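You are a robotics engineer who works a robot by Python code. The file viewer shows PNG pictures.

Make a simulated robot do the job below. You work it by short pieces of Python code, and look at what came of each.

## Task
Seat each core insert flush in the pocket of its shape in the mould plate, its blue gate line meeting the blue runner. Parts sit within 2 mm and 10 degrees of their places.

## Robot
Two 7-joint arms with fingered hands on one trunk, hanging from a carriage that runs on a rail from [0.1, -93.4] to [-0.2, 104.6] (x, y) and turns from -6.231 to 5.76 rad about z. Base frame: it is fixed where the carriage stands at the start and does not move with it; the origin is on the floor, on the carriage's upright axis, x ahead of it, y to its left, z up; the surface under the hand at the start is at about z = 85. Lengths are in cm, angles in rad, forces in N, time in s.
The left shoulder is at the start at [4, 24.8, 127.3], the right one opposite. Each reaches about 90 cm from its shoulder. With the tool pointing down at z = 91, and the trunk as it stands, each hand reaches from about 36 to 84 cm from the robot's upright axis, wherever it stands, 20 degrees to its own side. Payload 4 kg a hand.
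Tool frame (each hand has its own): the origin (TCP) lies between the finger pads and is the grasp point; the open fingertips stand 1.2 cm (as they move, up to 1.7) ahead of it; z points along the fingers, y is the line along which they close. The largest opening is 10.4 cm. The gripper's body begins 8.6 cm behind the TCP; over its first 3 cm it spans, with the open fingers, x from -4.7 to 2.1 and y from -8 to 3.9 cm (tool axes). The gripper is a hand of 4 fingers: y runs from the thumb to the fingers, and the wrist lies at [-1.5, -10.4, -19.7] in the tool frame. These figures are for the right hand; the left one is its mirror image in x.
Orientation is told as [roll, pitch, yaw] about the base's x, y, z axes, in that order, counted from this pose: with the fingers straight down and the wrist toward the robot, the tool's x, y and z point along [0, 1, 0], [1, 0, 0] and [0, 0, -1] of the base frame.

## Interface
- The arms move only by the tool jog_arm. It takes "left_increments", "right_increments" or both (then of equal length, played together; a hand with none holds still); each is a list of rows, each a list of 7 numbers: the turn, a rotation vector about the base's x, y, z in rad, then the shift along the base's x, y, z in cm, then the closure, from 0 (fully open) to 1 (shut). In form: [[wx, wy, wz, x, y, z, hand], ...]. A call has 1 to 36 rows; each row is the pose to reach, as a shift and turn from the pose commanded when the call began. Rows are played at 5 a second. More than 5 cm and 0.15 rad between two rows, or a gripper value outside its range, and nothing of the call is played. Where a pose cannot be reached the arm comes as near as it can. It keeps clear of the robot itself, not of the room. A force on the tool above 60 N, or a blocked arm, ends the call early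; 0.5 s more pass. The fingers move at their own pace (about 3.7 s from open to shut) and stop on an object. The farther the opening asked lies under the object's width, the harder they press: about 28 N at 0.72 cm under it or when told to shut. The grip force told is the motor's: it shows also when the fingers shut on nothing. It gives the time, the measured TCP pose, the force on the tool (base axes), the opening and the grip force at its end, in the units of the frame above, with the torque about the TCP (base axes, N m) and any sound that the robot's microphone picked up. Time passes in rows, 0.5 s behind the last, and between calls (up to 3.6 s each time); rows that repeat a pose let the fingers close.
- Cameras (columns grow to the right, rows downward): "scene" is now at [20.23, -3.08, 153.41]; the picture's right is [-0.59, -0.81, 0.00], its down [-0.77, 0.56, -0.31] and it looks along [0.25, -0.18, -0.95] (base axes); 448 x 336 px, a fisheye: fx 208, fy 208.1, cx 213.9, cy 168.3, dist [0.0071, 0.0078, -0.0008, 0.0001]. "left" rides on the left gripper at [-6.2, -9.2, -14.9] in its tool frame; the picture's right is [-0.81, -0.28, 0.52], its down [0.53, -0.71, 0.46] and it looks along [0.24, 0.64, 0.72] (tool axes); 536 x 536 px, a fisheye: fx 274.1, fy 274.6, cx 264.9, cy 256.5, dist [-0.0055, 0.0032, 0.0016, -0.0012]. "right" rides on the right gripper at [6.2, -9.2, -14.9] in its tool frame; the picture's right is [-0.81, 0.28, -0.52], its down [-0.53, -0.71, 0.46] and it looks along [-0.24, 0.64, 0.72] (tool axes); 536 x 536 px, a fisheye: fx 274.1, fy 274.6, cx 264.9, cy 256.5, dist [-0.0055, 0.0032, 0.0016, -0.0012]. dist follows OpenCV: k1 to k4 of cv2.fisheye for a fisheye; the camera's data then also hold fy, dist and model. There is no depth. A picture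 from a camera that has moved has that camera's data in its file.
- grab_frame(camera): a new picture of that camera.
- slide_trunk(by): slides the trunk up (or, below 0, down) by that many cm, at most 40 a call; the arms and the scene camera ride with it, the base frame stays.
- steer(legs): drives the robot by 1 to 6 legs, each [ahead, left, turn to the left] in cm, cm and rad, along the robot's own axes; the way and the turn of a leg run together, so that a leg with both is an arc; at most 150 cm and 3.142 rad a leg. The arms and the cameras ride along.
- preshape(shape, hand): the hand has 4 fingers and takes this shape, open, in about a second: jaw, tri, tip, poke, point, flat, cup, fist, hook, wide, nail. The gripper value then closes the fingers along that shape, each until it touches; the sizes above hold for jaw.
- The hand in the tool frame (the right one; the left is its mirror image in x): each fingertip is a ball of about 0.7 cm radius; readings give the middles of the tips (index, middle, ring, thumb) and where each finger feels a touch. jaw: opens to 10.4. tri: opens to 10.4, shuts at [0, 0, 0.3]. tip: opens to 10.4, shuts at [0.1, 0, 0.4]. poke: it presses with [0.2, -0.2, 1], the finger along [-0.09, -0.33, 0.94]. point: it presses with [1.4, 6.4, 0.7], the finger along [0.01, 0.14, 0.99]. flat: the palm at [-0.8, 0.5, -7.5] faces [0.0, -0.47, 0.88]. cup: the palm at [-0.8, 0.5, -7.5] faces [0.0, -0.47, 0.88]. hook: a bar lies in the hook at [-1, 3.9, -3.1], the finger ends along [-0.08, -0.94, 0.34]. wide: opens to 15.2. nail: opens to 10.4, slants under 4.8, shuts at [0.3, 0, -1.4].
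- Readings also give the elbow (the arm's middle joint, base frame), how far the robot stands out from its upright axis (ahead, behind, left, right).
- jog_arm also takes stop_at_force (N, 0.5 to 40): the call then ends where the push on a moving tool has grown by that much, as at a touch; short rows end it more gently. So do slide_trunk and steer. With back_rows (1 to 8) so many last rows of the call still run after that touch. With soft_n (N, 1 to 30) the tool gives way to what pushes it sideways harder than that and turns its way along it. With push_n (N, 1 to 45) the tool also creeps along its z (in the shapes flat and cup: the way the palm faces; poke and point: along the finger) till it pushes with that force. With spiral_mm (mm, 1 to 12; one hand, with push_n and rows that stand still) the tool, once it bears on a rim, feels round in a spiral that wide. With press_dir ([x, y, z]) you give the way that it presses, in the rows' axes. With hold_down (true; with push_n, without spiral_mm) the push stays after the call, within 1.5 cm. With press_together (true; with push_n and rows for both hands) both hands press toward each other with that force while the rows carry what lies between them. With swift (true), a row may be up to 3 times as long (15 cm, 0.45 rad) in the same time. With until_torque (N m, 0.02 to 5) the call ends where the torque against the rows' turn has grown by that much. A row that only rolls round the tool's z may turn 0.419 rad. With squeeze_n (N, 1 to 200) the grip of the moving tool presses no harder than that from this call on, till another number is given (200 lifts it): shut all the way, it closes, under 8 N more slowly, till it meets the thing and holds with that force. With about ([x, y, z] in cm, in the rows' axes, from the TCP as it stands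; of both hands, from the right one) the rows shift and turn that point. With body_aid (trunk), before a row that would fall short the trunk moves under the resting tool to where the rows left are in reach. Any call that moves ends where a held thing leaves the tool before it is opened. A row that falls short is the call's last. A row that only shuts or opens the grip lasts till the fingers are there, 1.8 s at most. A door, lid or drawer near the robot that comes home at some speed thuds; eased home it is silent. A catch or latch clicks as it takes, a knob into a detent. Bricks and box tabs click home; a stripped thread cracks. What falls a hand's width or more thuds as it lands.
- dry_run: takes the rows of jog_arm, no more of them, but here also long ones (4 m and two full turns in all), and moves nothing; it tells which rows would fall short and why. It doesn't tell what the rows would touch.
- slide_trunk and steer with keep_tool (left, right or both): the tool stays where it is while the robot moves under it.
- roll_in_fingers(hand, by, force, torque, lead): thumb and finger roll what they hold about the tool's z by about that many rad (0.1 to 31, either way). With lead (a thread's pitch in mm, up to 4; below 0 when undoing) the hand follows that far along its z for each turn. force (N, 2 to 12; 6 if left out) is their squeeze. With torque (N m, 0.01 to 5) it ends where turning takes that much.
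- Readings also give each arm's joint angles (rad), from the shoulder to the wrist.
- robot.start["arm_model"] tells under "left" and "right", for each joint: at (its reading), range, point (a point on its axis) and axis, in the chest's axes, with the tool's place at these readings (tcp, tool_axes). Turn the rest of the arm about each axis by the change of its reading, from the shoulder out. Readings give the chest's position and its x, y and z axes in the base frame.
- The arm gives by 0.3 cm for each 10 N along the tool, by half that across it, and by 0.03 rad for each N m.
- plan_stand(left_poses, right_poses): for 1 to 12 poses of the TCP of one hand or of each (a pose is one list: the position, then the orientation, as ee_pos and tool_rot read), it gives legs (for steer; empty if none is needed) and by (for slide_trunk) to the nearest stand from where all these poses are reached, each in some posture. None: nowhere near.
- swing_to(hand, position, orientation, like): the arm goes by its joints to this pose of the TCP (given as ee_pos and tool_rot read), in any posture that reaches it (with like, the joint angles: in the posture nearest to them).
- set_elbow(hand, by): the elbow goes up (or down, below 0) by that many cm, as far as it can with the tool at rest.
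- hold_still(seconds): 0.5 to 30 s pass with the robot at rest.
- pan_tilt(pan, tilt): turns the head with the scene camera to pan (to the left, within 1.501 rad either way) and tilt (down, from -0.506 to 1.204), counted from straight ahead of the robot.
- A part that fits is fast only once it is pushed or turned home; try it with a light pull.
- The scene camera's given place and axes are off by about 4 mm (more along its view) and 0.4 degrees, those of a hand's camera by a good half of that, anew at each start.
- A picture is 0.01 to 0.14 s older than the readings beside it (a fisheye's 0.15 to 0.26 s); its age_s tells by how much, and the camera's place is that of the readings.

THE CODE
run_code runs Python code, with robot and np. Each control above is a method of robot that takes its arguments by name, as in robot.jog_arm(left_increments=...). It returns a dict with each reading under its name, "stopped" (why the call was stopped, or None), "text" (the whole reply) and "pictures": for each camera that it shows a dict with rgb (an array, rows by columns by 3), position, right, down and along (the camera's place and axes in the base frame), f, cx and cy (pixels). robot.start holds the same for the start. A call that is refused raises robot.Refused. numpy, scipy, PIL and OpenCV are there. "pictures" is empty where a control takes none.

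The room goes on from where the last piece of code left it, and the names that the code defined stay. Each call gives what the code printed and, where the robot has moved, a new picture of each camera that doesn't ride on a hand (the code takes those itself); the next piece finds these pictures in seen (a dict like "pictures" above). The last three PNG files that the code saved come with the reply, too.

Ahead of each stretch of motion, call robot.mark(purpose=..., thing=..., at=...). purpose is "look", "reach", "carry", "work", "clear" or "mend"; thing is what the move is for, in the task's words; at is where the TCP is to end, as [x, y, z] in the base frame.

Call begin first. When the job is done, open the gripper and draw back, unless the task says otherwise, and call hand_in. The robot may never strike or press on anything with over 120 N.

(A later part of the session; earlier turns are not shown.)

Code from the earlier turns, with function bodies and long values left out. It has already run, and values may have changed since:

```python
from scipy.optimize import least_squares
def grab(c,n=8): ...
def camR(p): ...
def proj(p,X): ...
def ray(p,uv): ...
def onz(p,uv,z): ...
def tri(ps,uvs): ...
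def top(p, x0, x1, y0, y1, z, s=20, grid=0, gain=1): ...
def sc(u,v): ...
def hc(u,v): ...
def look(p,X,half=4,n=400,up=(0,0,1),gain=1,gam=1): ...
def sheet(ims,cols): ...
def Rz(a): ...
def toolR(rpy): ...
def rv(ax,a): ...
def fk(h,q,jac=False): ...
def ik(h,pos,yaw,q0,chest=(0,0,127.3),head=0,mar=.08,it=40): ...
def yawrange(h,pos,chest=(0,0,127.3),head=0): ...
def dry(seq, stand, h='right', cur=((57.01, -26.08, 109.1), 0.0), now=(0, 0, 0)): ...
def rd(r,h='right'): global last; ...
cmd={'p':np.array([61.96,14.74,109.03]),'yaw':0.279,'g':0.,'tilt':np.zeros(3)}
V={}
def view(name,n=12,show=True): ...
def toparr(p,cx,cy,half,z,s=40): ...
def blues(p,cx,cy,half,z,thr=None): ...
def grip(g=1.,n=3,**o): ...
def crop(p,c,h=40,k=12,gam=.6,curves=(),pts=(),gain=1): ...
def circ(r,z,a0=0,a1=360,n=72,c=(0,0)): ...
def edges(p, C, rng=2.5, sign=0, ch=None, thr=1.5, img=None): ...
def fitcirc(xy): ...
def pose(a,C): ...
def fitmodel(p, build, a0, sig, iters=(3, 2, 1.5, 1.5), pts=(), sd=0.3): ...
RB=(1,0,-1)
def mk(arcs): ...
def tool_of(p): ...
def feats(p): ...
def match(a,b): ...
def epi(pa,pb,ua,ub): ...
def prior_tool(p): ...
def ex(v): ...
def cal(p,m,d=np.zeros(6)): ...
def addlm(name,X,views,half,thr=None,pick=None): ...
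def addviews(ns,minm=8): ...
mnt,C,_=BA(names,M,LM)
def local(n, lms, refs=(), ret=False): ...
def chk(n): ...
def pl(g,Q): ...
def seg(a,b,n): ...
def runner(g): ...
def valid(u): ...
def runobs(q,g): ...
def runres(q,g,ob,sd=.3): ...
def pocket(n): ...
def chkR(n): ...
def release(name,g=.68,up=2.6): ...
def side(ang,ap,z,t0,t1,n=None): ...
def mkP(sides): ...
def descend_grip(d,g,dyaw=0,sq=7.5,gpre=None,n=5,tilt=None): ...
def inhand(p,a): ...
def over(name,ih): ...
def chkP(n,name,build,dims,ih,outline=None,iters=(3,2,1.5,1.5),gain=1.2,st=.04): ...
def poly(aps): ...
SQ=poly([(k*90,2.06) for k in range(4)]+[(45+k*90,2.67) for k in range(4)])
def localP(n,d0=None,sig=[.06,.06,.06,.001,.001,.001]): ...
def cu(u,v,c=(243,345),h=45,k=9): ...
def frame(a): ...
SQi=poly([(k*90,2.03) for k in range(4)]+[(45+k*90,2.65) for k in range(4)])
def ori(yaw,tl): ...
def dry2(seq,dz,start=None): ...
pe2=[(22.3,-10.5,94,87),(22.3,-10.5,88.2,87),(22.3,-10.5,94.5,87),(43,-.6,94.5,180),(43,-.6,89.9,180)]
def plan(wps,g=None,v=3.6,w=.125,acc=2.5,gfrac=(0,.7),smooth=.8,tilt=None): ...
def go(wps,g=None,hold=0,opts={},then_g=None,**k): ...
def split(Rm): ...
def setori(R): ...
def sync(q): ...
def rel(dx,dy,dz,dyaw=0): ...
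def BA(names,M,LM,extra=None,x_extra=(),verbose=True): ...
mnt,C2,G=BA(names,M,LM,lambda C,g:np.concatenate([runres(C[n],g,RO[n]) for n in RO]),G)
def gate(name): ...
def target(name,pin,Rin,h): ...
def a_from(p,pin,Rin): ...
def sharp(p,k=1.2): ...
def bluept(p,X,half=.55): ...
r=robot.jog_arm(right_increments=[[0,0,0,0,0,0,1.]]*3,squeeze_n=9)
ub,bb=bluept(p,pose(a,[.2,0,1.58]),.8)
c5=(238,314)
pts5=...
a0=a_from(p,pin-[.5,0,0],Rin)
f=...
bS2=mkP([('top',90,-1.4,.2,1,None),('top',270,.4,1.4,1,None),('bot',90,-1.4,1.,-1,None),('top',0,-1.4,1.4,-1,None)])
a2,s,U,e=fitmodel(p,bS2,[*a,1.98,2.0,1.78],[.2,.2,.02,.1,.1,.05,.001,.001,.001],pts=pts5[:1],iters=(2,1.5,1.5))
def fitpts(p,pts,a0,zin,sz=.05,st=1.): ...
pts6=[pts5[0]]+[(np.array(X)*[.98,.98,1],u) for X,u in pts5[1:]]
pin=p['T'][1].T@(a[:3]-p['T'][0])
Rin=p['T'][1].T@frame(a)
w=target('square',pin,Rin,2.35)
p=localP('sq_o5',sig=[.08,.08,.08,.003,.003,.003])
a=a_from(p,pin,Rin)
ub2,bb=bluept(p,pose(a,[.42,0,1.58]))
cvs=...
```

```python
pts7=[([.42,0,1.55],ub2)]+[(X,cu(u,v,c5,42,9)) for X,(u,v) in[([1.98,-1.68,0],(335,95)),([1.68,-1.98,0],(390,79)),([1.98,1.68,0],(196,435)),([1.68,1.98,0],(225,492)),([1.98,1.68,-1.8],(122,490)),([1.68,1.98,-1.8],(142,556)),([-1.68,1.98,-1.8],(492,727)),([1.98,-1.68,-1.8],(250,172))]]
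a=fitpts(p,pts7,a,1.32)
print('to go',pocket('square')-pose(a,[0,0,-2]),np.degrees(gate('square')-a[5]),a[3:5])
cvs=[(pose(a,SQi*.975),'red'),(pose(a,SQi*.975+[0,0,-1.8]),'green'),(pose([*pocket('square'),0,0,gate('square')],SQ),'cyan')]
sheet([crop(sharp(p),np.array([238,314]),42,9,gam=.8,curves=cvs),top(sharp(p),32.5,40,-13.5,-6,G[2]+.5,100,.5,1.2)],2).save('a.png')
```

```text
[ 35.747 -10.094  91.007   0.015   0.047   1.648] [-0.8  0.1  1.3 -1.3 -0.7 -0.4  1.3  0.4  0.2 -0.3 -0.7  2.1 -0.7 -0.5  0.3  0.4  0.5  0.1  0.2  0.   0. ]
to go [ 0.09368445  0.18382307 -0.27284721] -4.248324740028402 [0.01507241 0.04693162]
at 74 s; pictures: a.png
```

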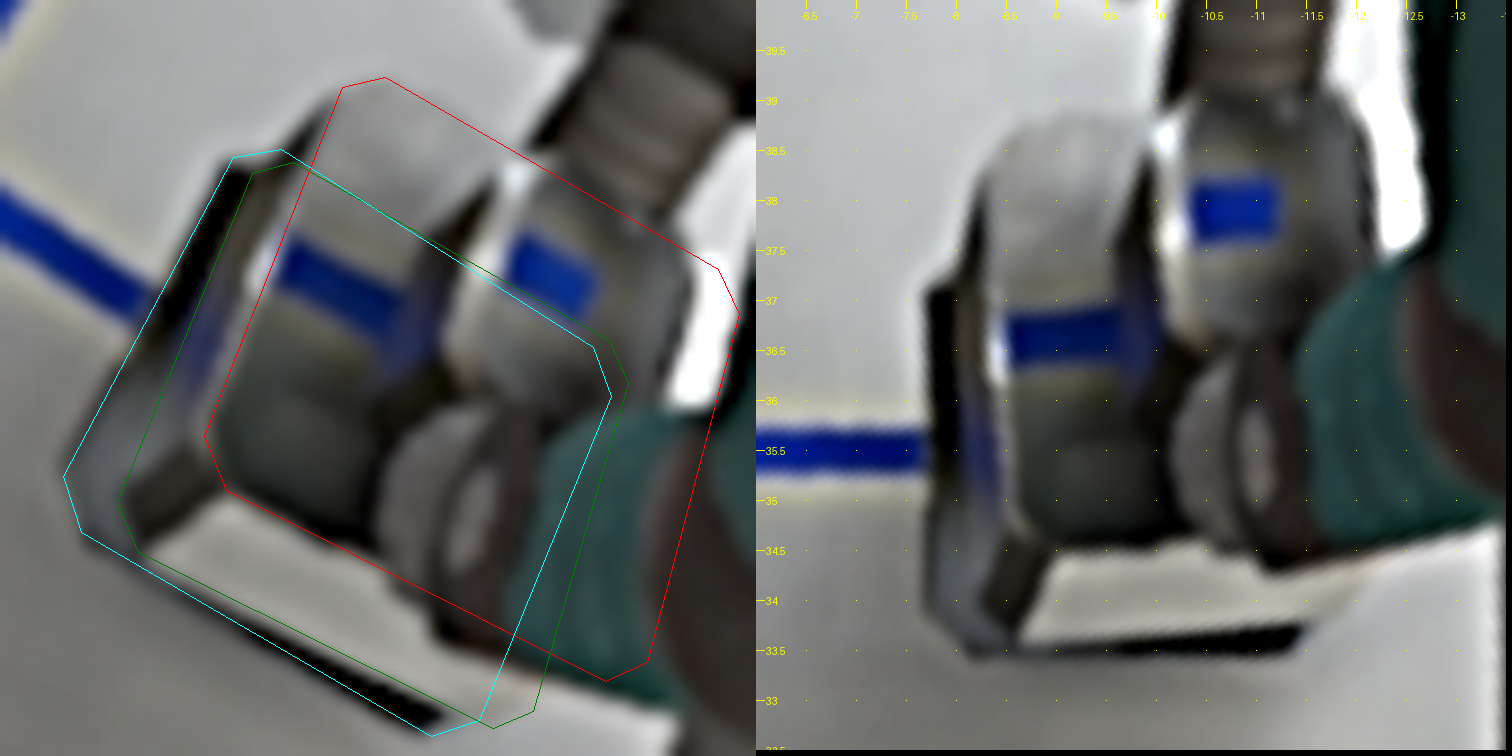

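```python
pin=p['T'][1].T@(a[:3]-p['T'][0]); Rin=p['T'][1].T@frame(a); sync(p)
go([target('square',pin,Rin,2.2),target('square',pin,Rin,-.25)],v=.3,w=.05,acc=1.5,smooth=0,hold=1,opts=dict(stop_at_force=4.5))
view('sq_in',show=False); p=localP('sq_in',sig=[.08,.08,.08,.003,.003,.003]); print(a_from(p,pin,Rin))
crop(sharp(p),np.array([238,314]),46,9,gam=.8,curves=[(pose([*pocket('square'),0,0,gate('square')],SQ),'cyan')]).save('a.png')
```

```text
STOPPED stopped in row 7 (right hand): the force on the tool changed by as much as was asked; the commanded pose now lies on the row's line, as far along as the tool got
rows 13 cmd [35.71 -9.71 91.77] -0.012 [ 0.015 -0.035]
time: 76.4
right_ee_pos: [35.71, -9.71, 91.77]
right_tool_rot: [0.015, -0.035, -0.012]
right_wrist_force: [0.9, -1.9, -0.1]
right_moment: [-0.01, -0.02, 0.0]
right_grip_width: 1.82
right_grip_force: 9.0
right_shape: tip
right_fingertips: [[0.17, 1.56, 0.34], [-0.72, -0.3, -5.83], [-2.48, -0.36, -6.58], [-0.03, -1.62, 0.36]]
right_touch: [[0.05, 1.11, 0.39], -, -, [0.06, -1.09, 0.3]]
right_joint angles: [-0.93, 0.257, 0.391, 2.196, 0.354, -0.679, 0.208]
right_elbow: [-9.45, -14.42, 121.39]
right joints allow a turn about the tool's z of: [0.349, -0.524]
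robot x, y, heading: [-0.09, 24.06, 0.281]
chest position: [0.05, 23.93, 142.28]
stopped in row 7 (right hand): the force on the tool changed by as much as was asked; the commanded pose now lies on the row's line, as far along as the tool got
localP sq_in [-0.056 -0.133 -0.053 -0.001  0.     0.   ] 57 0.04 [35.69 -9.93 91.75]
[35.76149327 -9.84029257 90.41985993  0.00226609  0.00081474  1.58407956]
at 76 s; pictures: scene, a.png
```

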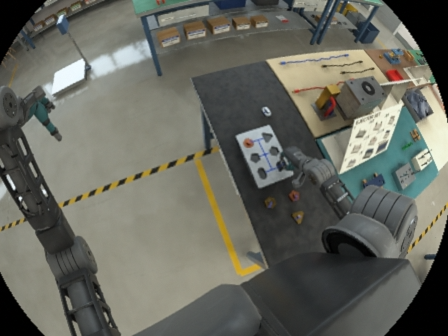

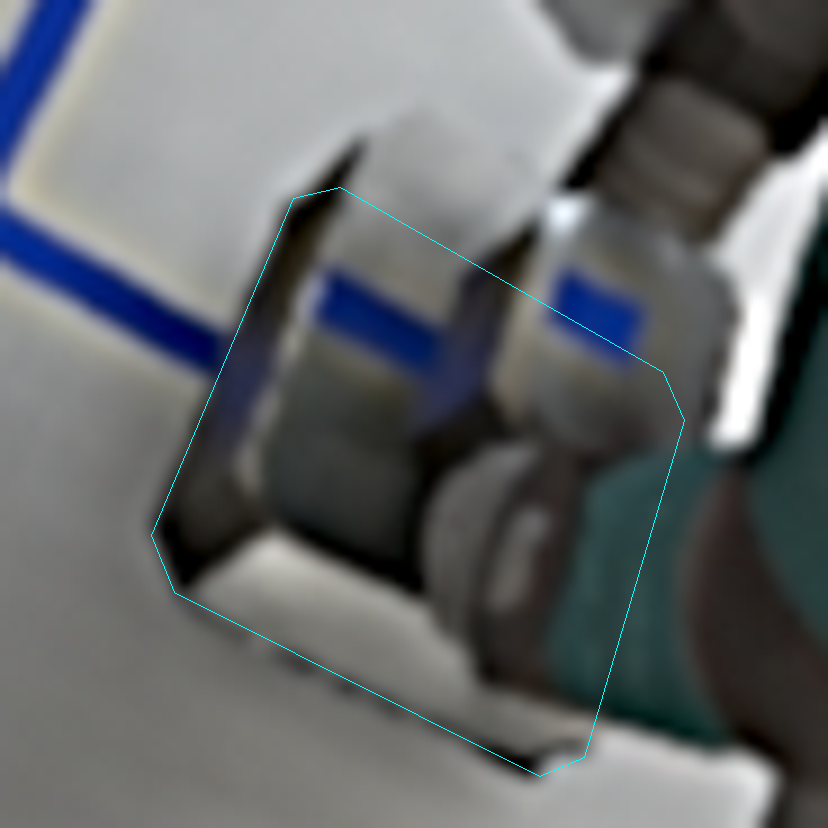

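```python
go([rel(.03,-.08,-.1),rel(.03,-.08,-1.95)],v=.3,acc=1.5,smooth=0,hold=1,opts=dict(stop_at_force=6))
view('sq_in2',show=False); p=localP('sq_in2',sig=[.08,.08,.08,.003,.003,.003]); print(a_from(p,pin,Rin))
crop(sharp(p),np.array([238,314]),46,9,gam=.8,curves=[(pose([*pocket('square'),0,0,gate('square')],SQ),'cyan')]).save('a.png')
```

```text
rows 10 cmd [35.74 -9.79 89.82] -0.012 [ 0.015 -0.035]
time: 78.5
right_ee_pos: [35.68, -9.99, 89.94]
right_tool_rot: [0.015, -0.037, -0.012]
right_wrist_force: [-0.7, -0.7, 2.3]
right_moment: [0.0, 0.02, 0.02]
right_grip_width: 1.83
right_grip_force: 8.4
right_shape: tip
right_fingertips: [[0.17, 1.56, 0.34], [-0.72, -0.3, -5.83], [-2.48, -0.36, -6.58], [0.1, -1.61, 0.41]]
right_touch: [[0.1, 1.18, 0.49], -, -, [0.01, -1.1, 0.32]]
right_joint angles: [-0.906, 0.255, 0.37, 2.136, 0.346, -0.639, 0.197]
right_elbow: [-8.38, -13.6, 120.64]
right joints allow a turn about the tool's z of: [0.349, -0.698]
robot x, y, heading: [-0.09, 24.06, 0.281]
chest position: [0.05, 23.93, 142.29]
localP sq_in2 [ 0.046  0.026 -0.05  -0.     0.001  0.001] 57 0.05 [ 35.75 -10.02  89.9 ]
[35.82336892 -9.9296945  88.57267057  0.00218153 -0.00052583  1.58395434]
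at 79 s; pictures: scene, a.png
```

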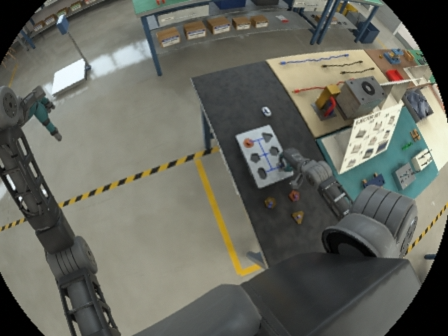

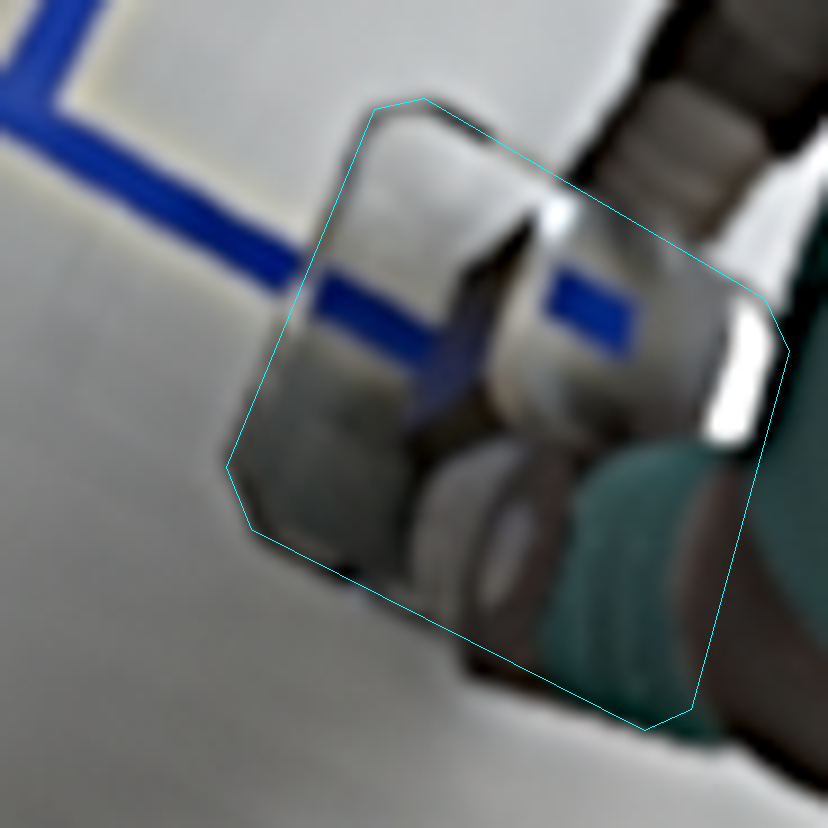

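```python
sync(p)
sheet([top(C[n],x-3.5,x+3.5,y-3.5,y+3.5,z,55,1,1.8) for n,z in(('sq_in2',87.15),('sq_in2',88.72),('sq_drop',87.15)) for x,y in[(23.7,.5),(22.2,-10.6),(13.6,-8.4)]],3).save('a.png')
for x,y in[(23.1,.9),(21.7,-10.5)]: print(blues(C['sq_in2'],x,y,.8,88.72,thr=0),blues(C['sq_drop'],x,y,.8,88.72,thr=0))
pe=[(35.7,-9.9,92.5,0),(22.2,-10.6,92,-3),(22.2,-10.6,88.2,-3),(22.2,-10.6,92.5,-3),(30,-5,94.2,30),(43,-.6,94,90),(43,-.6,89.9,90)]
hx=[(43,-.6,93,90),(24,.6,93,86),(24,.6,88.2,86),(24,.6,94.2,86),(43,-9.8,94.2,30),(43,-9.8,89.9,30)]
print(dry2(pe,0)); print(dry2(pe2,0)); print(dry2(hx,0))
for y in(-70,30,60,75): print(y,dry2([(43,-9.8,94,30),(13.6,-8.4,93,y),(13.6,-8.4,88.2,y),(13.6,-8.4,93,y),(50,-9.8,94.5,y-18),(50,-9.8,89.9,y-18)],0))
print(dry2([(35.7,-9.9,92.5,0),(22.2,-10.6,92,-93),(22.2,-10.6,88.2,-93),(22.2,-10.6,92.5,-93),(43,-.6,94,0),(43,-.6,89.9,0)],0))
```

```text
[(array([23.01977345,  0.83668521, 88.72      ]), np.float64(149.12671307993378), array([0.87184359, 1.18505142]))] [(array([23.01238318,  0.88004005, 88.72      ]), np.float64(138.08960382084047), array([0.67579495, 1.33341046]))]
[(array([ 21.6544598, -10.6135469,  88.72     ]), np.float64(175.83920284878545), array([0.48406671, 0.74997927])), (array([21.08969665, -9.88718619, 88.72      ]), np.float64(44.384202611884575), array([0.35357394, 0.42199218]))] [(array([ 21.61585689, -10.5944788 ,  88.72      ]), np.float64(9.795296469530513), array([0.6601985 , 1.09257009]))]
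(7, "right hand would fall short: row 2, 4 (row 2: the arm would meet the robot's body; short by 0.6 cm and 0.0 rad; another posture of the arm reaches the last pose; with body_aid the robot looks for a place from which the rows are in reach)")
(7, "right hand would fall short: row 6, 7 (row 6: the arm would meet the robot's body; short by 2.4 cm and 1.117 rad; another posture of the arm reaches the last pose; with body_aid the robot looks for a place from which the rows are in reach)")
(7, 'every row is in reach')
-70 (7, "right hand would fall short: row 3, 4, 5, 6, 7 (row 3: the arm would meet the robot's body; short by 12.0 cm and 0.716 rad; another posture of the arm reaches the last pose; with body_aid the robot looks for a place from which the rows are in reach)")
30 (6, "right hand would fall short: row 2, 3, 4, 5 (row 2: the arm would meet the robot's body; short by 5.4 cm and 0.0 rad; another posture of the arm reaches the last pose; with body_aid the robot looks for a place from which the rows are in reach)")
60 (6, 'every row is in reach')
75 (6, 'every row is in reach')
(8, 'every row is in reach')
at 79 s; pictures: scene, a.png
```

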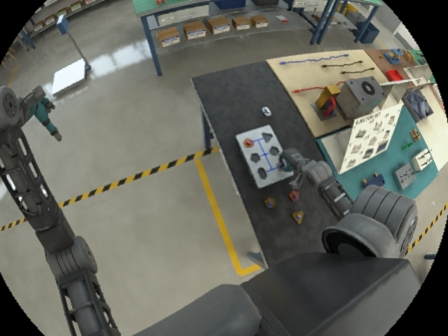

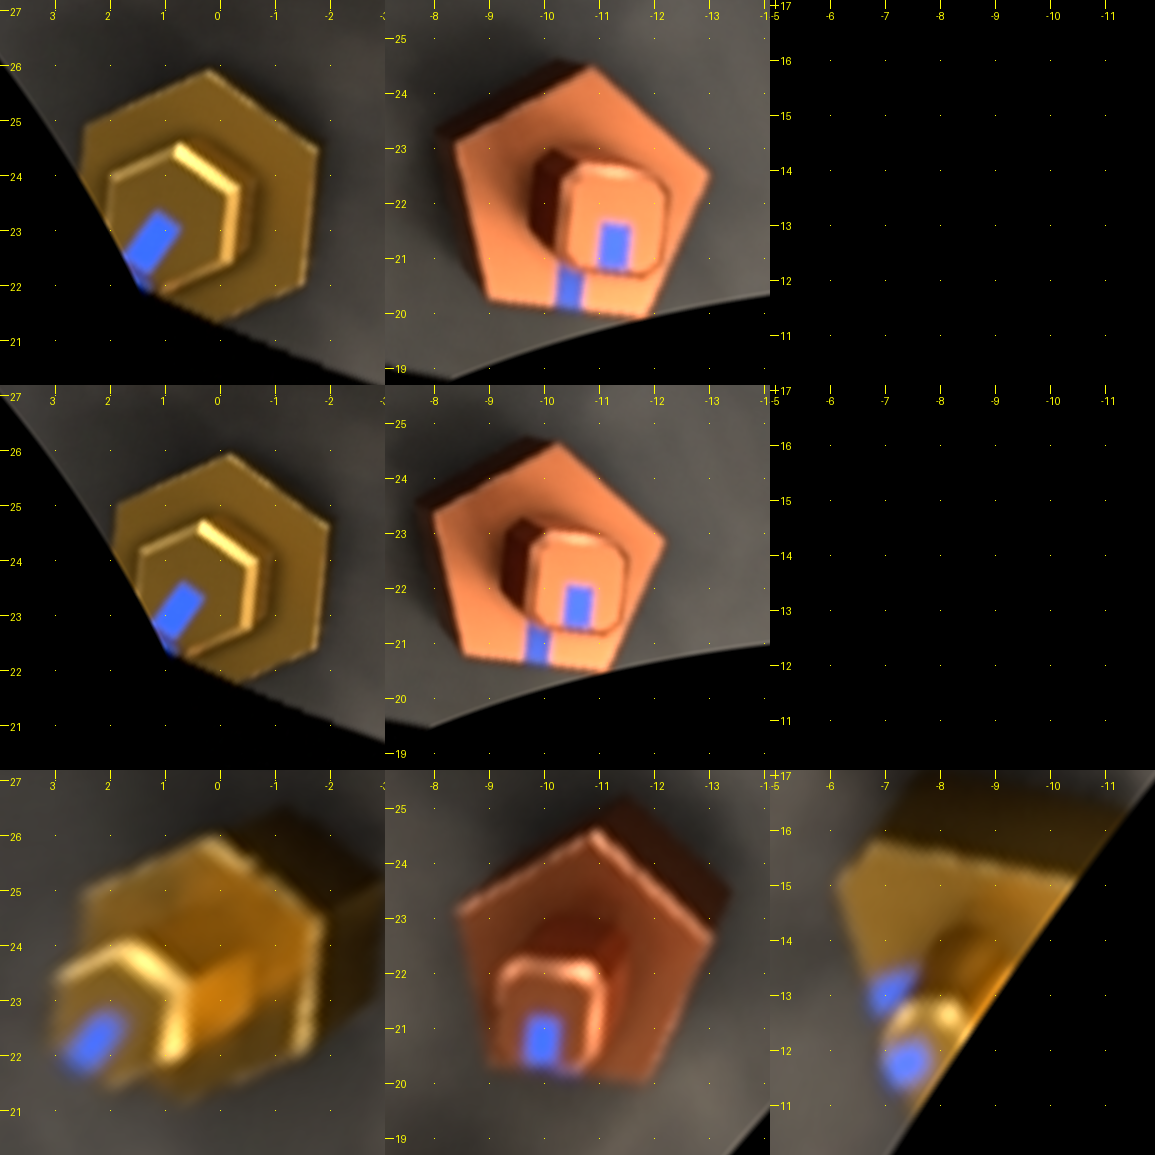

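```python
q=C['sq_in2']
bP=mkP([('top',k*72,-1.2,1.2,-1,None) for k in range(1,5)]+[('top',0,-1.2,-.4,-1,None),('top',0,.4,1.,-1,None)])
aP,s,U,e=fitmodel(q,bP,[22.1,-10.65,87.15,0,0,np.radians(173.5),1.95,1.95,1.76],[1,1,.001,.001,.001,.2,.2,.1,.02]); print(aP.round(3),np.degrees(aP[5]),e)
bH=mkP([('top',k*60,-1.,1.,-1,RB) for k in range(1,5)])
aH,s,U,e=fitmodel(q,bH,[23.45,.45,87.15,0,0,np.radians(144),2.13,2.1,1.76],[1,1,.001,.001,.001,.2,.2,.1,.02]); print(aH.round(3),np.degrees(aH[5]),e)
yP=np.degrees(aP[5])-180
for wps in([rel(0,0,2.6),(29,-10.3,92,-3),(*aP[:2],90.6,yP),(*aP[:2],88.3,yP),(23,-10.3,91,yP+3),(27,-8,93.6,15),(35,-2.5,94,55),(42.9,-.65,93,90)],):
    rows,_,_=plan(wps,v=2.6); print(len(rows),robot.dry_run(right_increments=rows)['text'])
```

```text
[ 22.064 -10.614  87.15   -0.      0.      3.032   1.986   1.95    1.76 ] 173.73936969608516 0.19578731846532854
[23.481  0.458 87.15  -0.    -0.     2.517  2.145  2.1    1.76 ] 144.18827923413846 0.1335470472836671
24 every row is in reach
right fingertips at the last pose, as now bent (base frame): [[42.8, 1.0, 92.4], [43.7, -0.9, 98.7], [45.4, -1.0, 99.4], [42.8, -2.2, 92.5]]
at 79 s; pictures: scene
```

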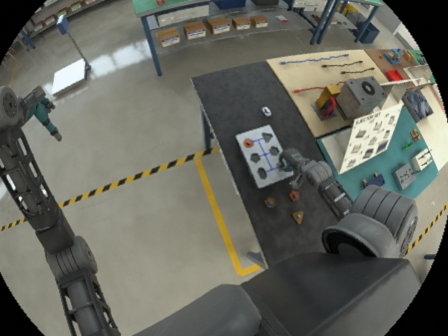

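```python
release('square',g=.66)
robot.mark(purpose='reach',thing='pentagon core insert',at=[22.06,-10.6,88.4])
go([(29,-10.3,92.2,-3),(*aP[:2],91.2,yP),(*aP[:2],90.4,yP)],g=.68,v=2.6,hold=1)
view('pe_h'); p=localP('pe_h',sig=[.08,.08,.08,.003,.003,.003])
bP=mkP([('top',72,-1.2,-1.,-1,RB),('top',144,-1.2,1.2,-1,RB),('top',216,-1.2,1.2,-1,RB),('top',288,-1.2,1.2,-1,None),('top',0,-1.2,-.2,-1,None),('bot',288,-1.2,1.2,-1,RB),('bot',0,-1.2,.5,-1,RB)][1:])
a,s,U,e=fitmodel(p,bP,aP,[1,1,.001,.001,.001,.2,.2,.1,.02]); print(a.round(3),np.degrees(a[5]),e,inhand(p,a))
crop(p,proj(p,a[:3]),48,9,gam=.6,gain=1.4,curves=[(c,'red') for c,_,_ in bP(a)],pts=U).save('a.png')
```

```text
time: 80.8
right_ee_pos: [35.88, -9.94, 92.44]
right_tool_rot: [0.013, -0.035, -0.012]
right_wrist_force: [0.4, -1.3, 0.3]
right_moment: [0.04, 0.04, 0.02]
right_grip_width: 3.75
right_grip_force: 0.0
right_shape: tip
right_fingertips: [[0.02, 2.51, 0.38], [-0.93, -0.42, -4.81], [-2.55, -0.7, -5.56], [-0.04, -2.61, 0.33]]
right_joint angles: [-0.935, 0.262, 0.403, 2.213, 0.365, -0.695, 0.211]
right_elbow: [-9.15, -14.36, 121.42]
right joints allow a turn about the tool's z of: [0.524, -0.524]
robot x, y, heading: [-0.09, 24.06, 0.281]
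chest position: [0.04, 23.95, 142.28]
rows 10 cmd [ 22.06 -10.61  90.4 ] -0.109 [0. 0.]
time: 82.9
right_ee_pos: [22.12, -10.36, 90.31]
right_tool_rot: [0.001, -0.001, -0.114]
right_wrist_force: [0.3, -0.4, 0.5]
right_moment: [0.02, 0.0, -0.01]
right_grip_width: 3.28
right_grip_force: 0.0
right_shape: tip
right_fingertips: [[-0.12, 2.29, 0.41], [-0.87, -0.37, -4.79], [-2.55, -0.7, -5.56], [-0.04, -2.52, 0.28]]
right_joint angles: [-1.159, -0.206, 0.469, 2.258, 0.571, -0.515, -0.283]
right_elbow: [-17.82, -1.63, 127.13]
right joints allow a turn about the tool's z of: [0.0, -4.538]
robot x, y, heading: [-0.09, 24.06, 0.281]
chest position: [-0.04, 23.87, 142.31]
localP pe_h [ 0.175 -0.104  0.204  0.001 -0.002 -0.   ] 48 0.06 [ 22.25 -10.52  90.35]
[ 22.016 -10.578  87.15   -0.      0.      3.032   2.013   1.956   1.759] 173.7412559926186 0.17875698688461042 (array([-0.0943348 , -0.23756128,  3.19933363]), np.float64(-3.137021221012718))
at 83 s; pictures: scene, r.png, a.png
```

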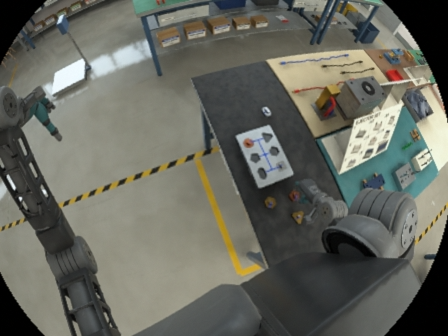

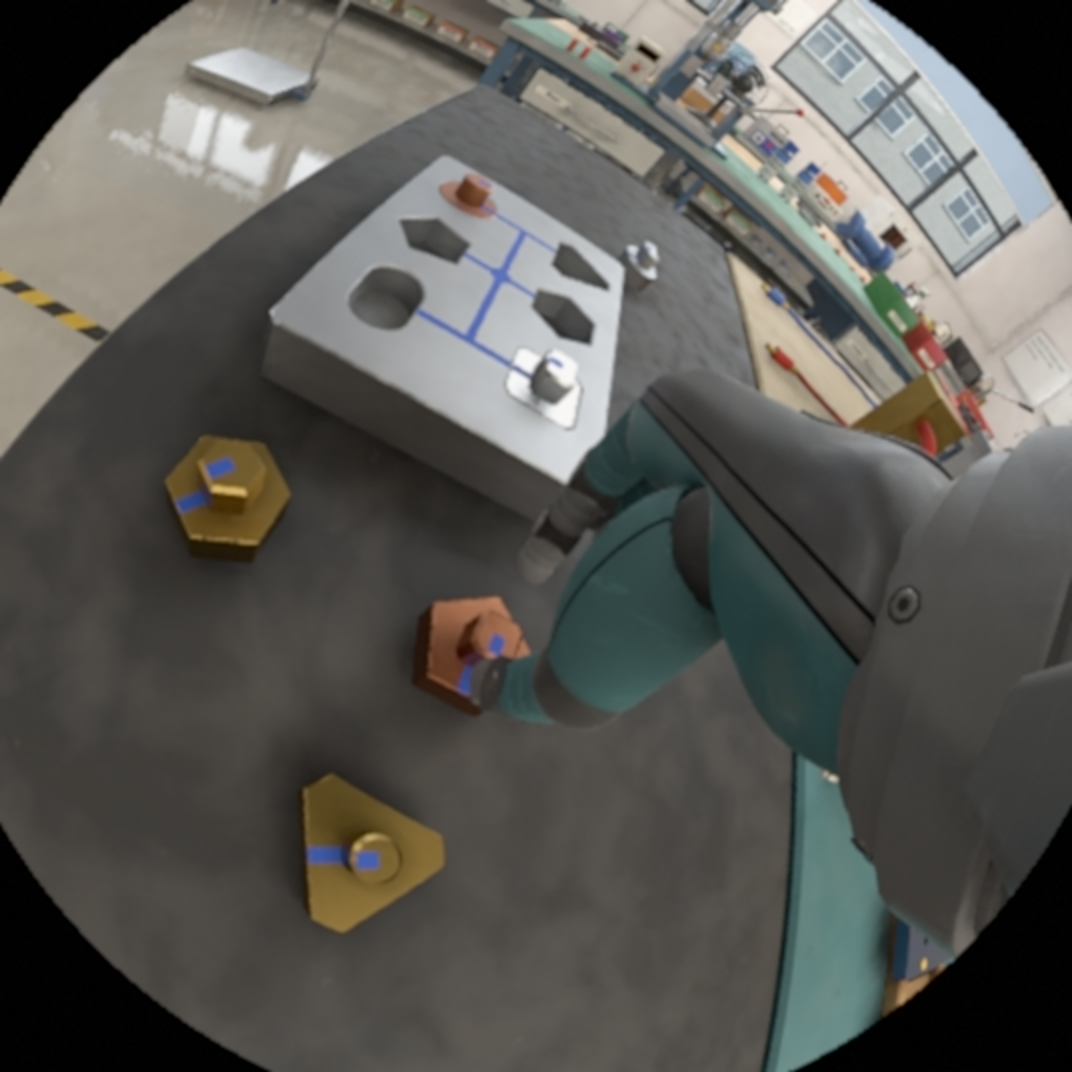

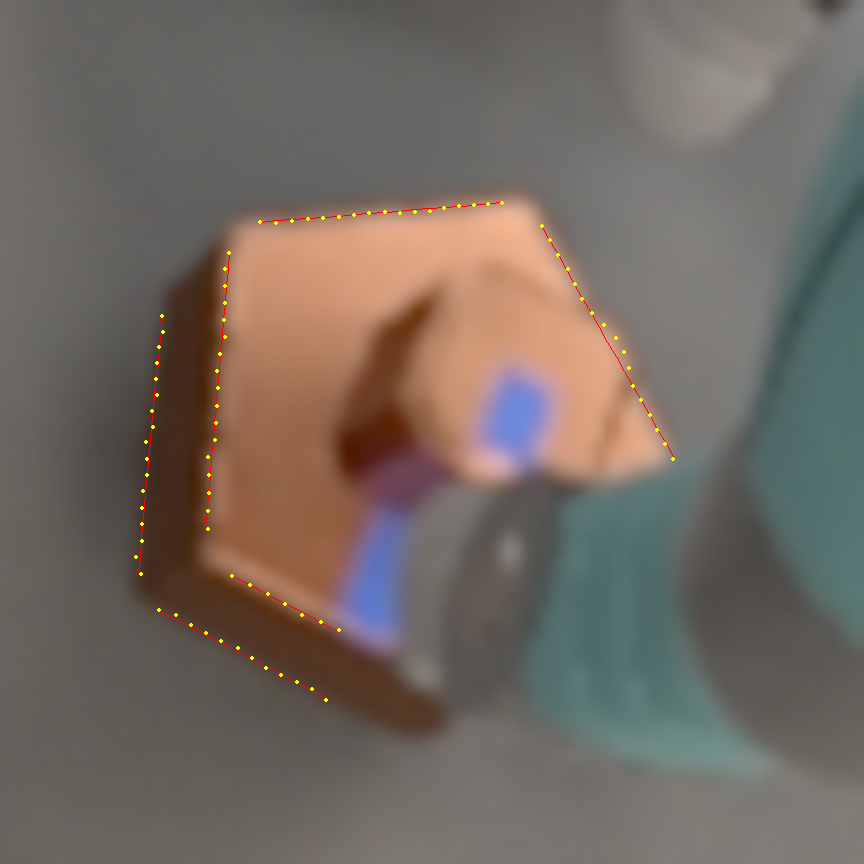

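```python
dimP=a[6:9].copy(); sync(p); ih=inhand(p,a)
d=p['T'][1]@(ih[0]-[.04,0,1.25])
go([rel(d[0],d[1],d[2]*.4),rel(*d)],g=.72,v=.8,acc=2,gfrac=(.3,1),then_g=1.,hold=3,opts=dict(stop_at_force=6,squeeze_n=7.9))
bP=mkP([('top',216,.3,1.2,-1,RB),('top',288,-1.2,1.2,-1,None),('top',0,-1.2,-.2,-1,None),('bot',288,-1.2,1.2,-1,RB),('bot',0,-1.2,1.2,-1,RB)])
def held(n,build,dims,a0,zin,bx,name=None,outline=None,st=.1,iters=(4,3,2,1.5,1.5),gain=1.3,bz=1.58,show=False):
    if n not in V: view(n,show=show)
    p=localP(n,sig=[.08,.08,.08,.003,.003,.003]); a0=a_from(p,*a0)
    ub,bb=bluept(p,pose(a0,[bx,0,bz]),.6); pts=[([bx,0,bz],ub)] if bx else []
    a,s,U,e=fitmodel(p,build,[*a0,*dims],[.3,.3,zin,st,st,.1]+[.001]*len(dims),iters=iters,pts=pts)
    pin=p['T'][1].T@(a[:3]-p['T'][0]); Rin=p['T'][1].T@frame(a)
    print('fit',a[:6].round(3),s[:6].round(3),round(e,2),'pin',pin.round(2),'blue',(frame(a).T@(bb[0]-a[:3])).round(2),round(bb[1],1),bb[2].round(2))
    cv=[(c,'red') for c,_,_ in build(a)]
    if name:
        print('to go',(pocket(name)-pose(a,[0,0,-2])).round(3),round(np.degrees((gate(name)-a[5]+np.pi)%(2*np.pi)-np.pi),2)); cv.append((pose([*pocket(name),0,0,gate(name)],outline),'cyan'))
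    sheet([crop(sharp(p,.6),np.array([240,316]),44,8,gam=.65,gain=gain),crop(p,np.array([240,316]),44,8,gam=.65,gain=gain,curves=cv,pts=[*U,ub])],2).save('a.png')
    return p,a,(pin,Rin)
H=(np.array([.04,0,1.25]),p['T'][1].T@frame(a))
p,a,H=held('pe_g',bP,dimP,H,.1,.44)
```

```text
rows 8 cmd [ 22.01 -10.62  88.4 ] -0.114 [ 0.003 -0.003]
time: 86.4
right_ee_pos: [21.87, -10.65, 88.2]
right_tool_rot: [0.001, 0.001, -0.114]
right_wrist_force: [0.5, -0.6, -0.2]
right_mean force: [-0.04, -0.14, 0.01]
right_moment: [0.03, 0.01, -0.01]
right_grip_width: 1.59
right_grip_force: 8.0
right_shape: tip
right_fingertips: [[0.12, 1.39, 0.39], [-0.91, -0.4, -5.65], [-2.43, -0.64, -6.34], [0.01, -1.42, 0.35]]
right_touch: [[0.15, 0.9, 0.38], -, -, [-0.02, -0.8, 0.3]]
right_joint angles: [-1.159, -0.14, 0.433, 2.196, 0.525, -0.452, -0.202]
right_elbow: [-17.74, -3.63, 126.79]
right joints allow a turn about the tool's z of: [0.0, -4.538]
robot x, y, heading: [-0.09, 24.06, 0.281]
chest position: [0.07, 23.94, 142.2]
localP pe_g [-0.051 -0.041 -0.051  0.     0.     0.001] 48 0.04 [ 21.88 -10.74  88.2 ]
fit [ 21.899 -10.561  87.09    0.003  -0.001   3.046] [0.023 0.016 0.053 0.005 0.006 0.005] 0.21 pin [0.18 0.   1.11] blue [0.22 0.09 1.44] 176.3 [0.4  0.64]
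at 86 s; pictures: scene, a.png
```

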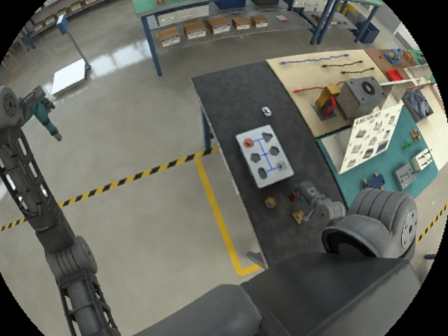

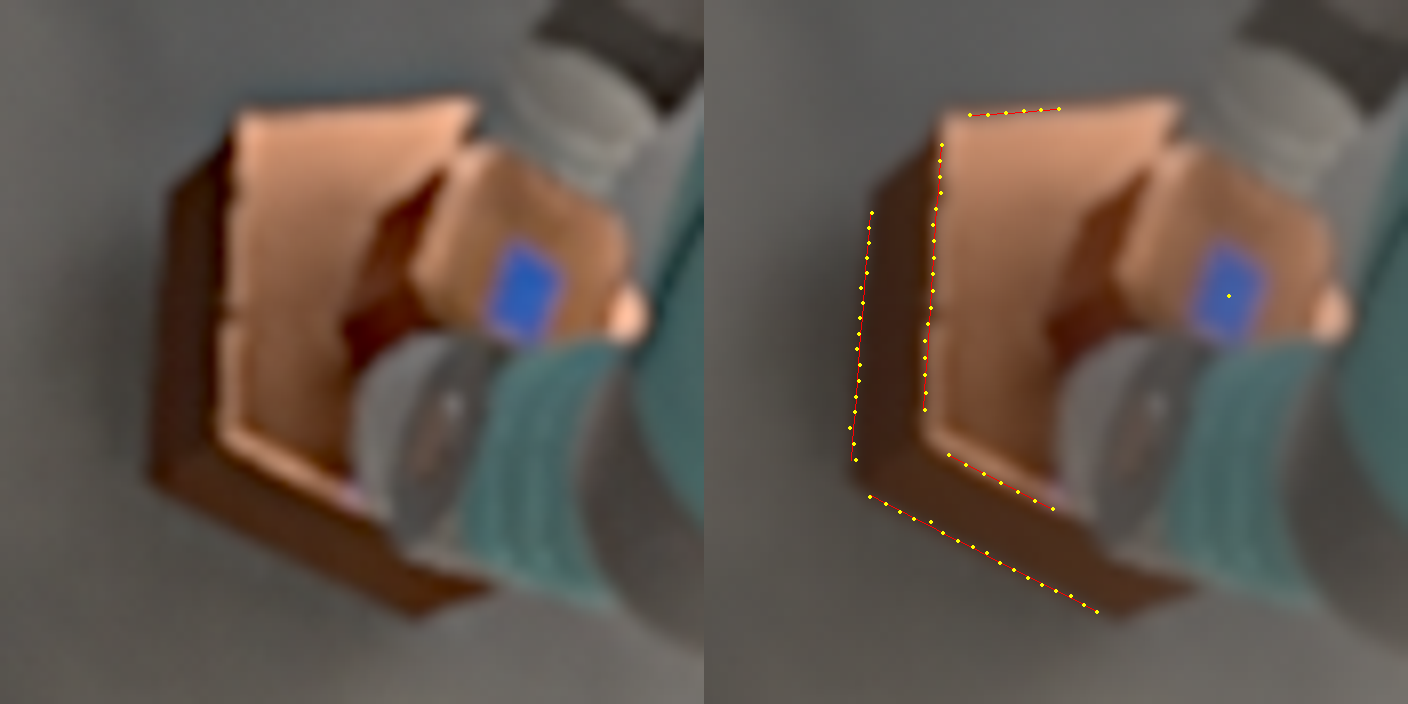

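```python
def blueref(p,a,bx=.35):
    ub,bb=bluept(p,pose(a,[bx,0,1.58]),.65); return frame(a).T@(bb[0]-a[:3])
def held(n,build,dims,a0,zin,bref=None,name=None,outline=None,st=.1,iters=(4,3,2,1.5,1.5),gain=1.3,show=False):
    if n not in V: view(n,show=show)
    p=localP(n,sig=[.08,.08,.08,.003,.003,.003]); a0=a_from(p,*a0); pts=[]
    if bref is not None:
        ub,bb=bluept(p,pose(a0,bref),.65); ub,bb=bluept(p,bb[0],.65); pts=[(bref,ub)]; print('blue',round(bb[1],1),bb[2].round(2),(ub-proj(p,pose(a0,bref))).round(1))
    a,s,U,e=fitmodel(p,build,[*a0,*dims],[.3,.3,zin,st,st,.1]+[.001]*len(dims),iters=iters,pts=pts)
    pin=p['T'][1].T@(a[:3]-p['T'][0]); Rin=p['T'][1].T@frame(a)
    print('fit',a[:6].round(3),s[:6].round(3),round(e,2),'pin',pin.round(2),[(proj(p,pose(a,X))-u).round(1) for X,u in pts])
    cv=[(c,'red') for c,_,_ in build(a)]
    if name:
        print('to go',(pocket(name)-pose(a,[0,0,-2])).round(3),round(np.degrees((gate(name)-a[5]+np.pi)%(2*np.pi)-np.pi),2)); cv.append((pose([*pocket(name),0,0,gate(name)],outline),'cyan'))
    sheet([crop(sharp(p,.6),np.array([238,318]),46,8,gam=.65,gain=gain),crop(p,np.array([238,318]),46,8,gam=.65,gain=gain,curves=cv,pts=[*U,*[u for X,u in pts]])],2).save('a.png')
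    return p,a,(pin,Rin)
brP=blueref(p,a); print(brP)
sync(p)
robot.mark(purpose='carry',thing='pentagon core insert',at=[42.9,-.65,89.9])
go([rel(0,0,.6),rel(.6,.3,2.2,3)],v=.9,acc=2,hold=1)
p,a,H=held('pe_l',bP,dimP,H,.1,brP)
```

```text
[0.30586227 0.03466857 1.58007465]
rows 6 cmd [ 22.48 -10.44  90.4 ] -0.061 [0.002 0.001]
time: 88.0
right_ee_pos: [22.41, -10.34, 90.37]
right_tool_rot: [0.003, 0.001, -0.063]
right_wrist_force: [0.1, 0.0, -3.1]
right_moment: [-0.02, 0.0, 0.0]
right_grip_width: 1.54
right_grip_force: 7.9
right_shape: tip
right_fingertips: [[0.05, 1.54, 0.43], [-0.77, -0.32, -5.76], [-2.51, -0.37, -6.56], [0.06, -1.4, 0.37]]
right_touch: [[0.05, 1.0, 0.4], -, -, [0.16, -0.78, 0.36]]
right_joint angles: [-1.159, -0.183, 0.48, 2.262, 0.632, -0.534, -0.353]
right_elbow: [-17.78, -2.44, 126.48]
right joints allow a turn about the tool's z of: [0.0, -4.363]
robot x, y, heading: [-0.09, 24.06, 0.281]
chest position: [0.07, 23.95, 142.25]
localP pe_l [-0.045 -0.109 -0.039 -0.     0.001  0.   ] 48 0.04 [ 22.38 -10.45  90.34]
blue 4.2 [0.37 0.62] [-0.2  0.4]
fit [ 22.419 -10.265  89.168   0.018  -0.007   3.119] [0.021 0.013 0.045 0.005 0.004 0.004] 0.15 pin [0.18 0.03 1.17] [array([ 0.1, -0.1])]
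at 88 s; pictures: scene, a.png
```

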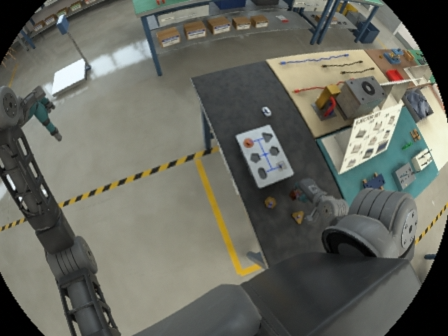

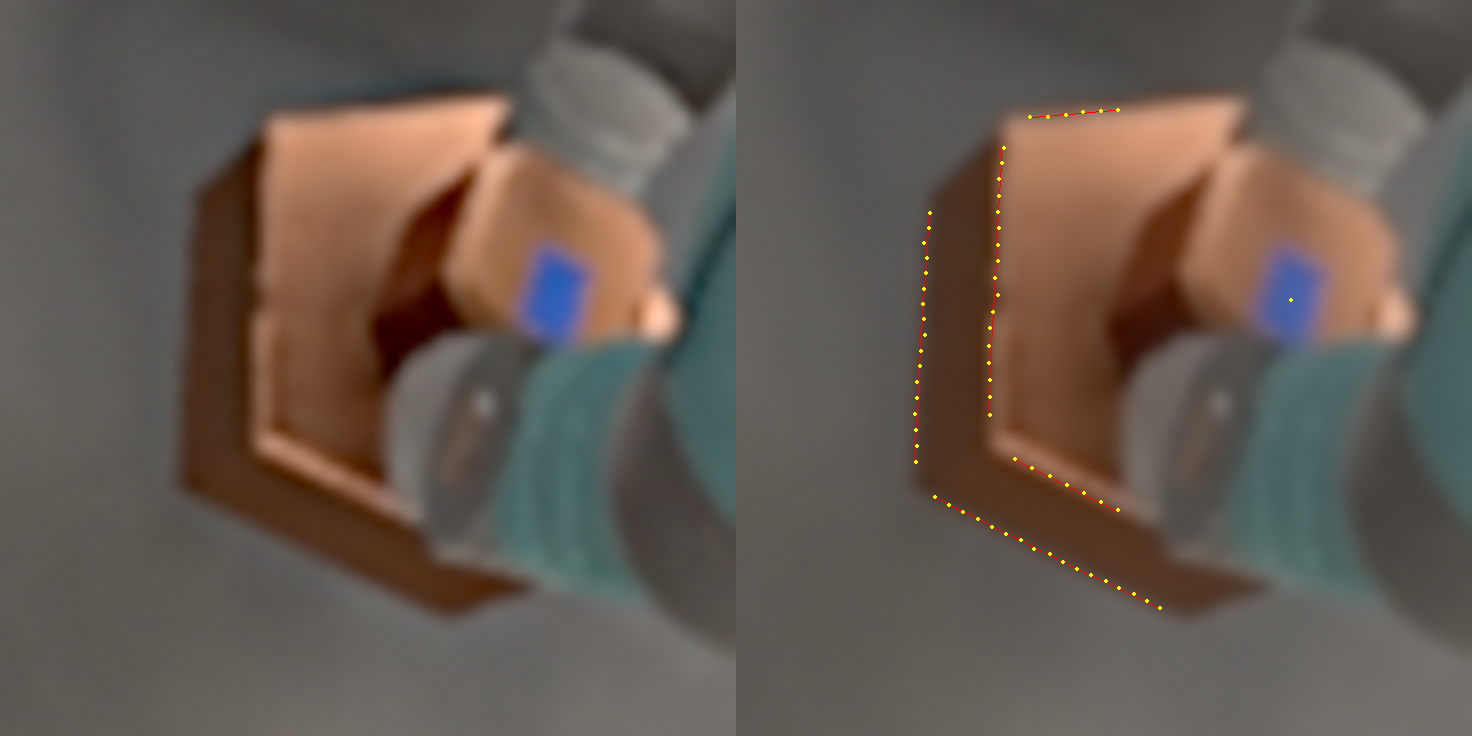

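```python
sync(p); cmd_y=cmd['yaw']
w=target('pent',*H,2.5); print(np.round(w,3)); assert 80<w[3]<100
go([(25.5,-8.4,93.3,15),(34,-3.3,93.4,55),(w[0],w[1],w[2]+.7,*w[3:]),w],v=2.2,w=.11,acc=3,hold=1)
PE=poly([(k*72,2.03) for k in range(5)])
p,a,H=held('pe_o',bP,dimP,H,.05,brP,'pent',PE,gain=1.1,show=True)
```

```text
[43.068 -0.682 92.411 87.897 -0.008 -0.016]
rows 19 cmd [43.07 -0.68 92.41] 1.534 [-0.008 -0.016]
time: 92.1
right_ee_pos: [43.01, -0.63, 92.53]
right_tool_rot: [-0.019, 0.005, 1.529]
right_wrist_force: [1.3, 0.5, -2.9]
right_moment: [-0.02, 0.01, 0.04]
right_grip_width: 1.53
right_grip_force: 8.1
right_shape: tip
right_fingertips: [[0.05, 1.54, 0.43], [-0.77, -0.32, -5.76], [-2.51, -0.37, -6.56], [0.06, -1.4, 0.37]]
right_touch: [[0.09, 1.06, 0.42], -, -, [0.14, -0.8, 0.36]]
right_joint angles: [-0.393, 0.791, 0.073, 1.824, 1.382, -1.162, -1.306]
right_elbow: [11.67, -22.76, 120.33]
right joints allow a turn about the tool's z of: [1.745, -2.443]
robot x, y, heading: [-0.09, 24.06, 0.281]
chest position: [0.03, 24.07, 142.25]
localP pe_o [-0.014  0.077 -0.008  0.001  0.001  0.002] 58 0.04 [43.02 -0.49 92.53]
blue 84.6 [0.45 0.66] [-0.8 -0.9]
fit [42.813 -0.466 91.328 -0.022 -0.002 -1.612] [0.011 0.017 0.036 0.005 0.005 0.005] 0.18 pin [0.22 0.02 1.2 ] [array([0. , 0.3])]
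to go [ 0.09  -0.147 -0.592] 2.54
at 92 s; pictures: scene, r.png, a.png
```

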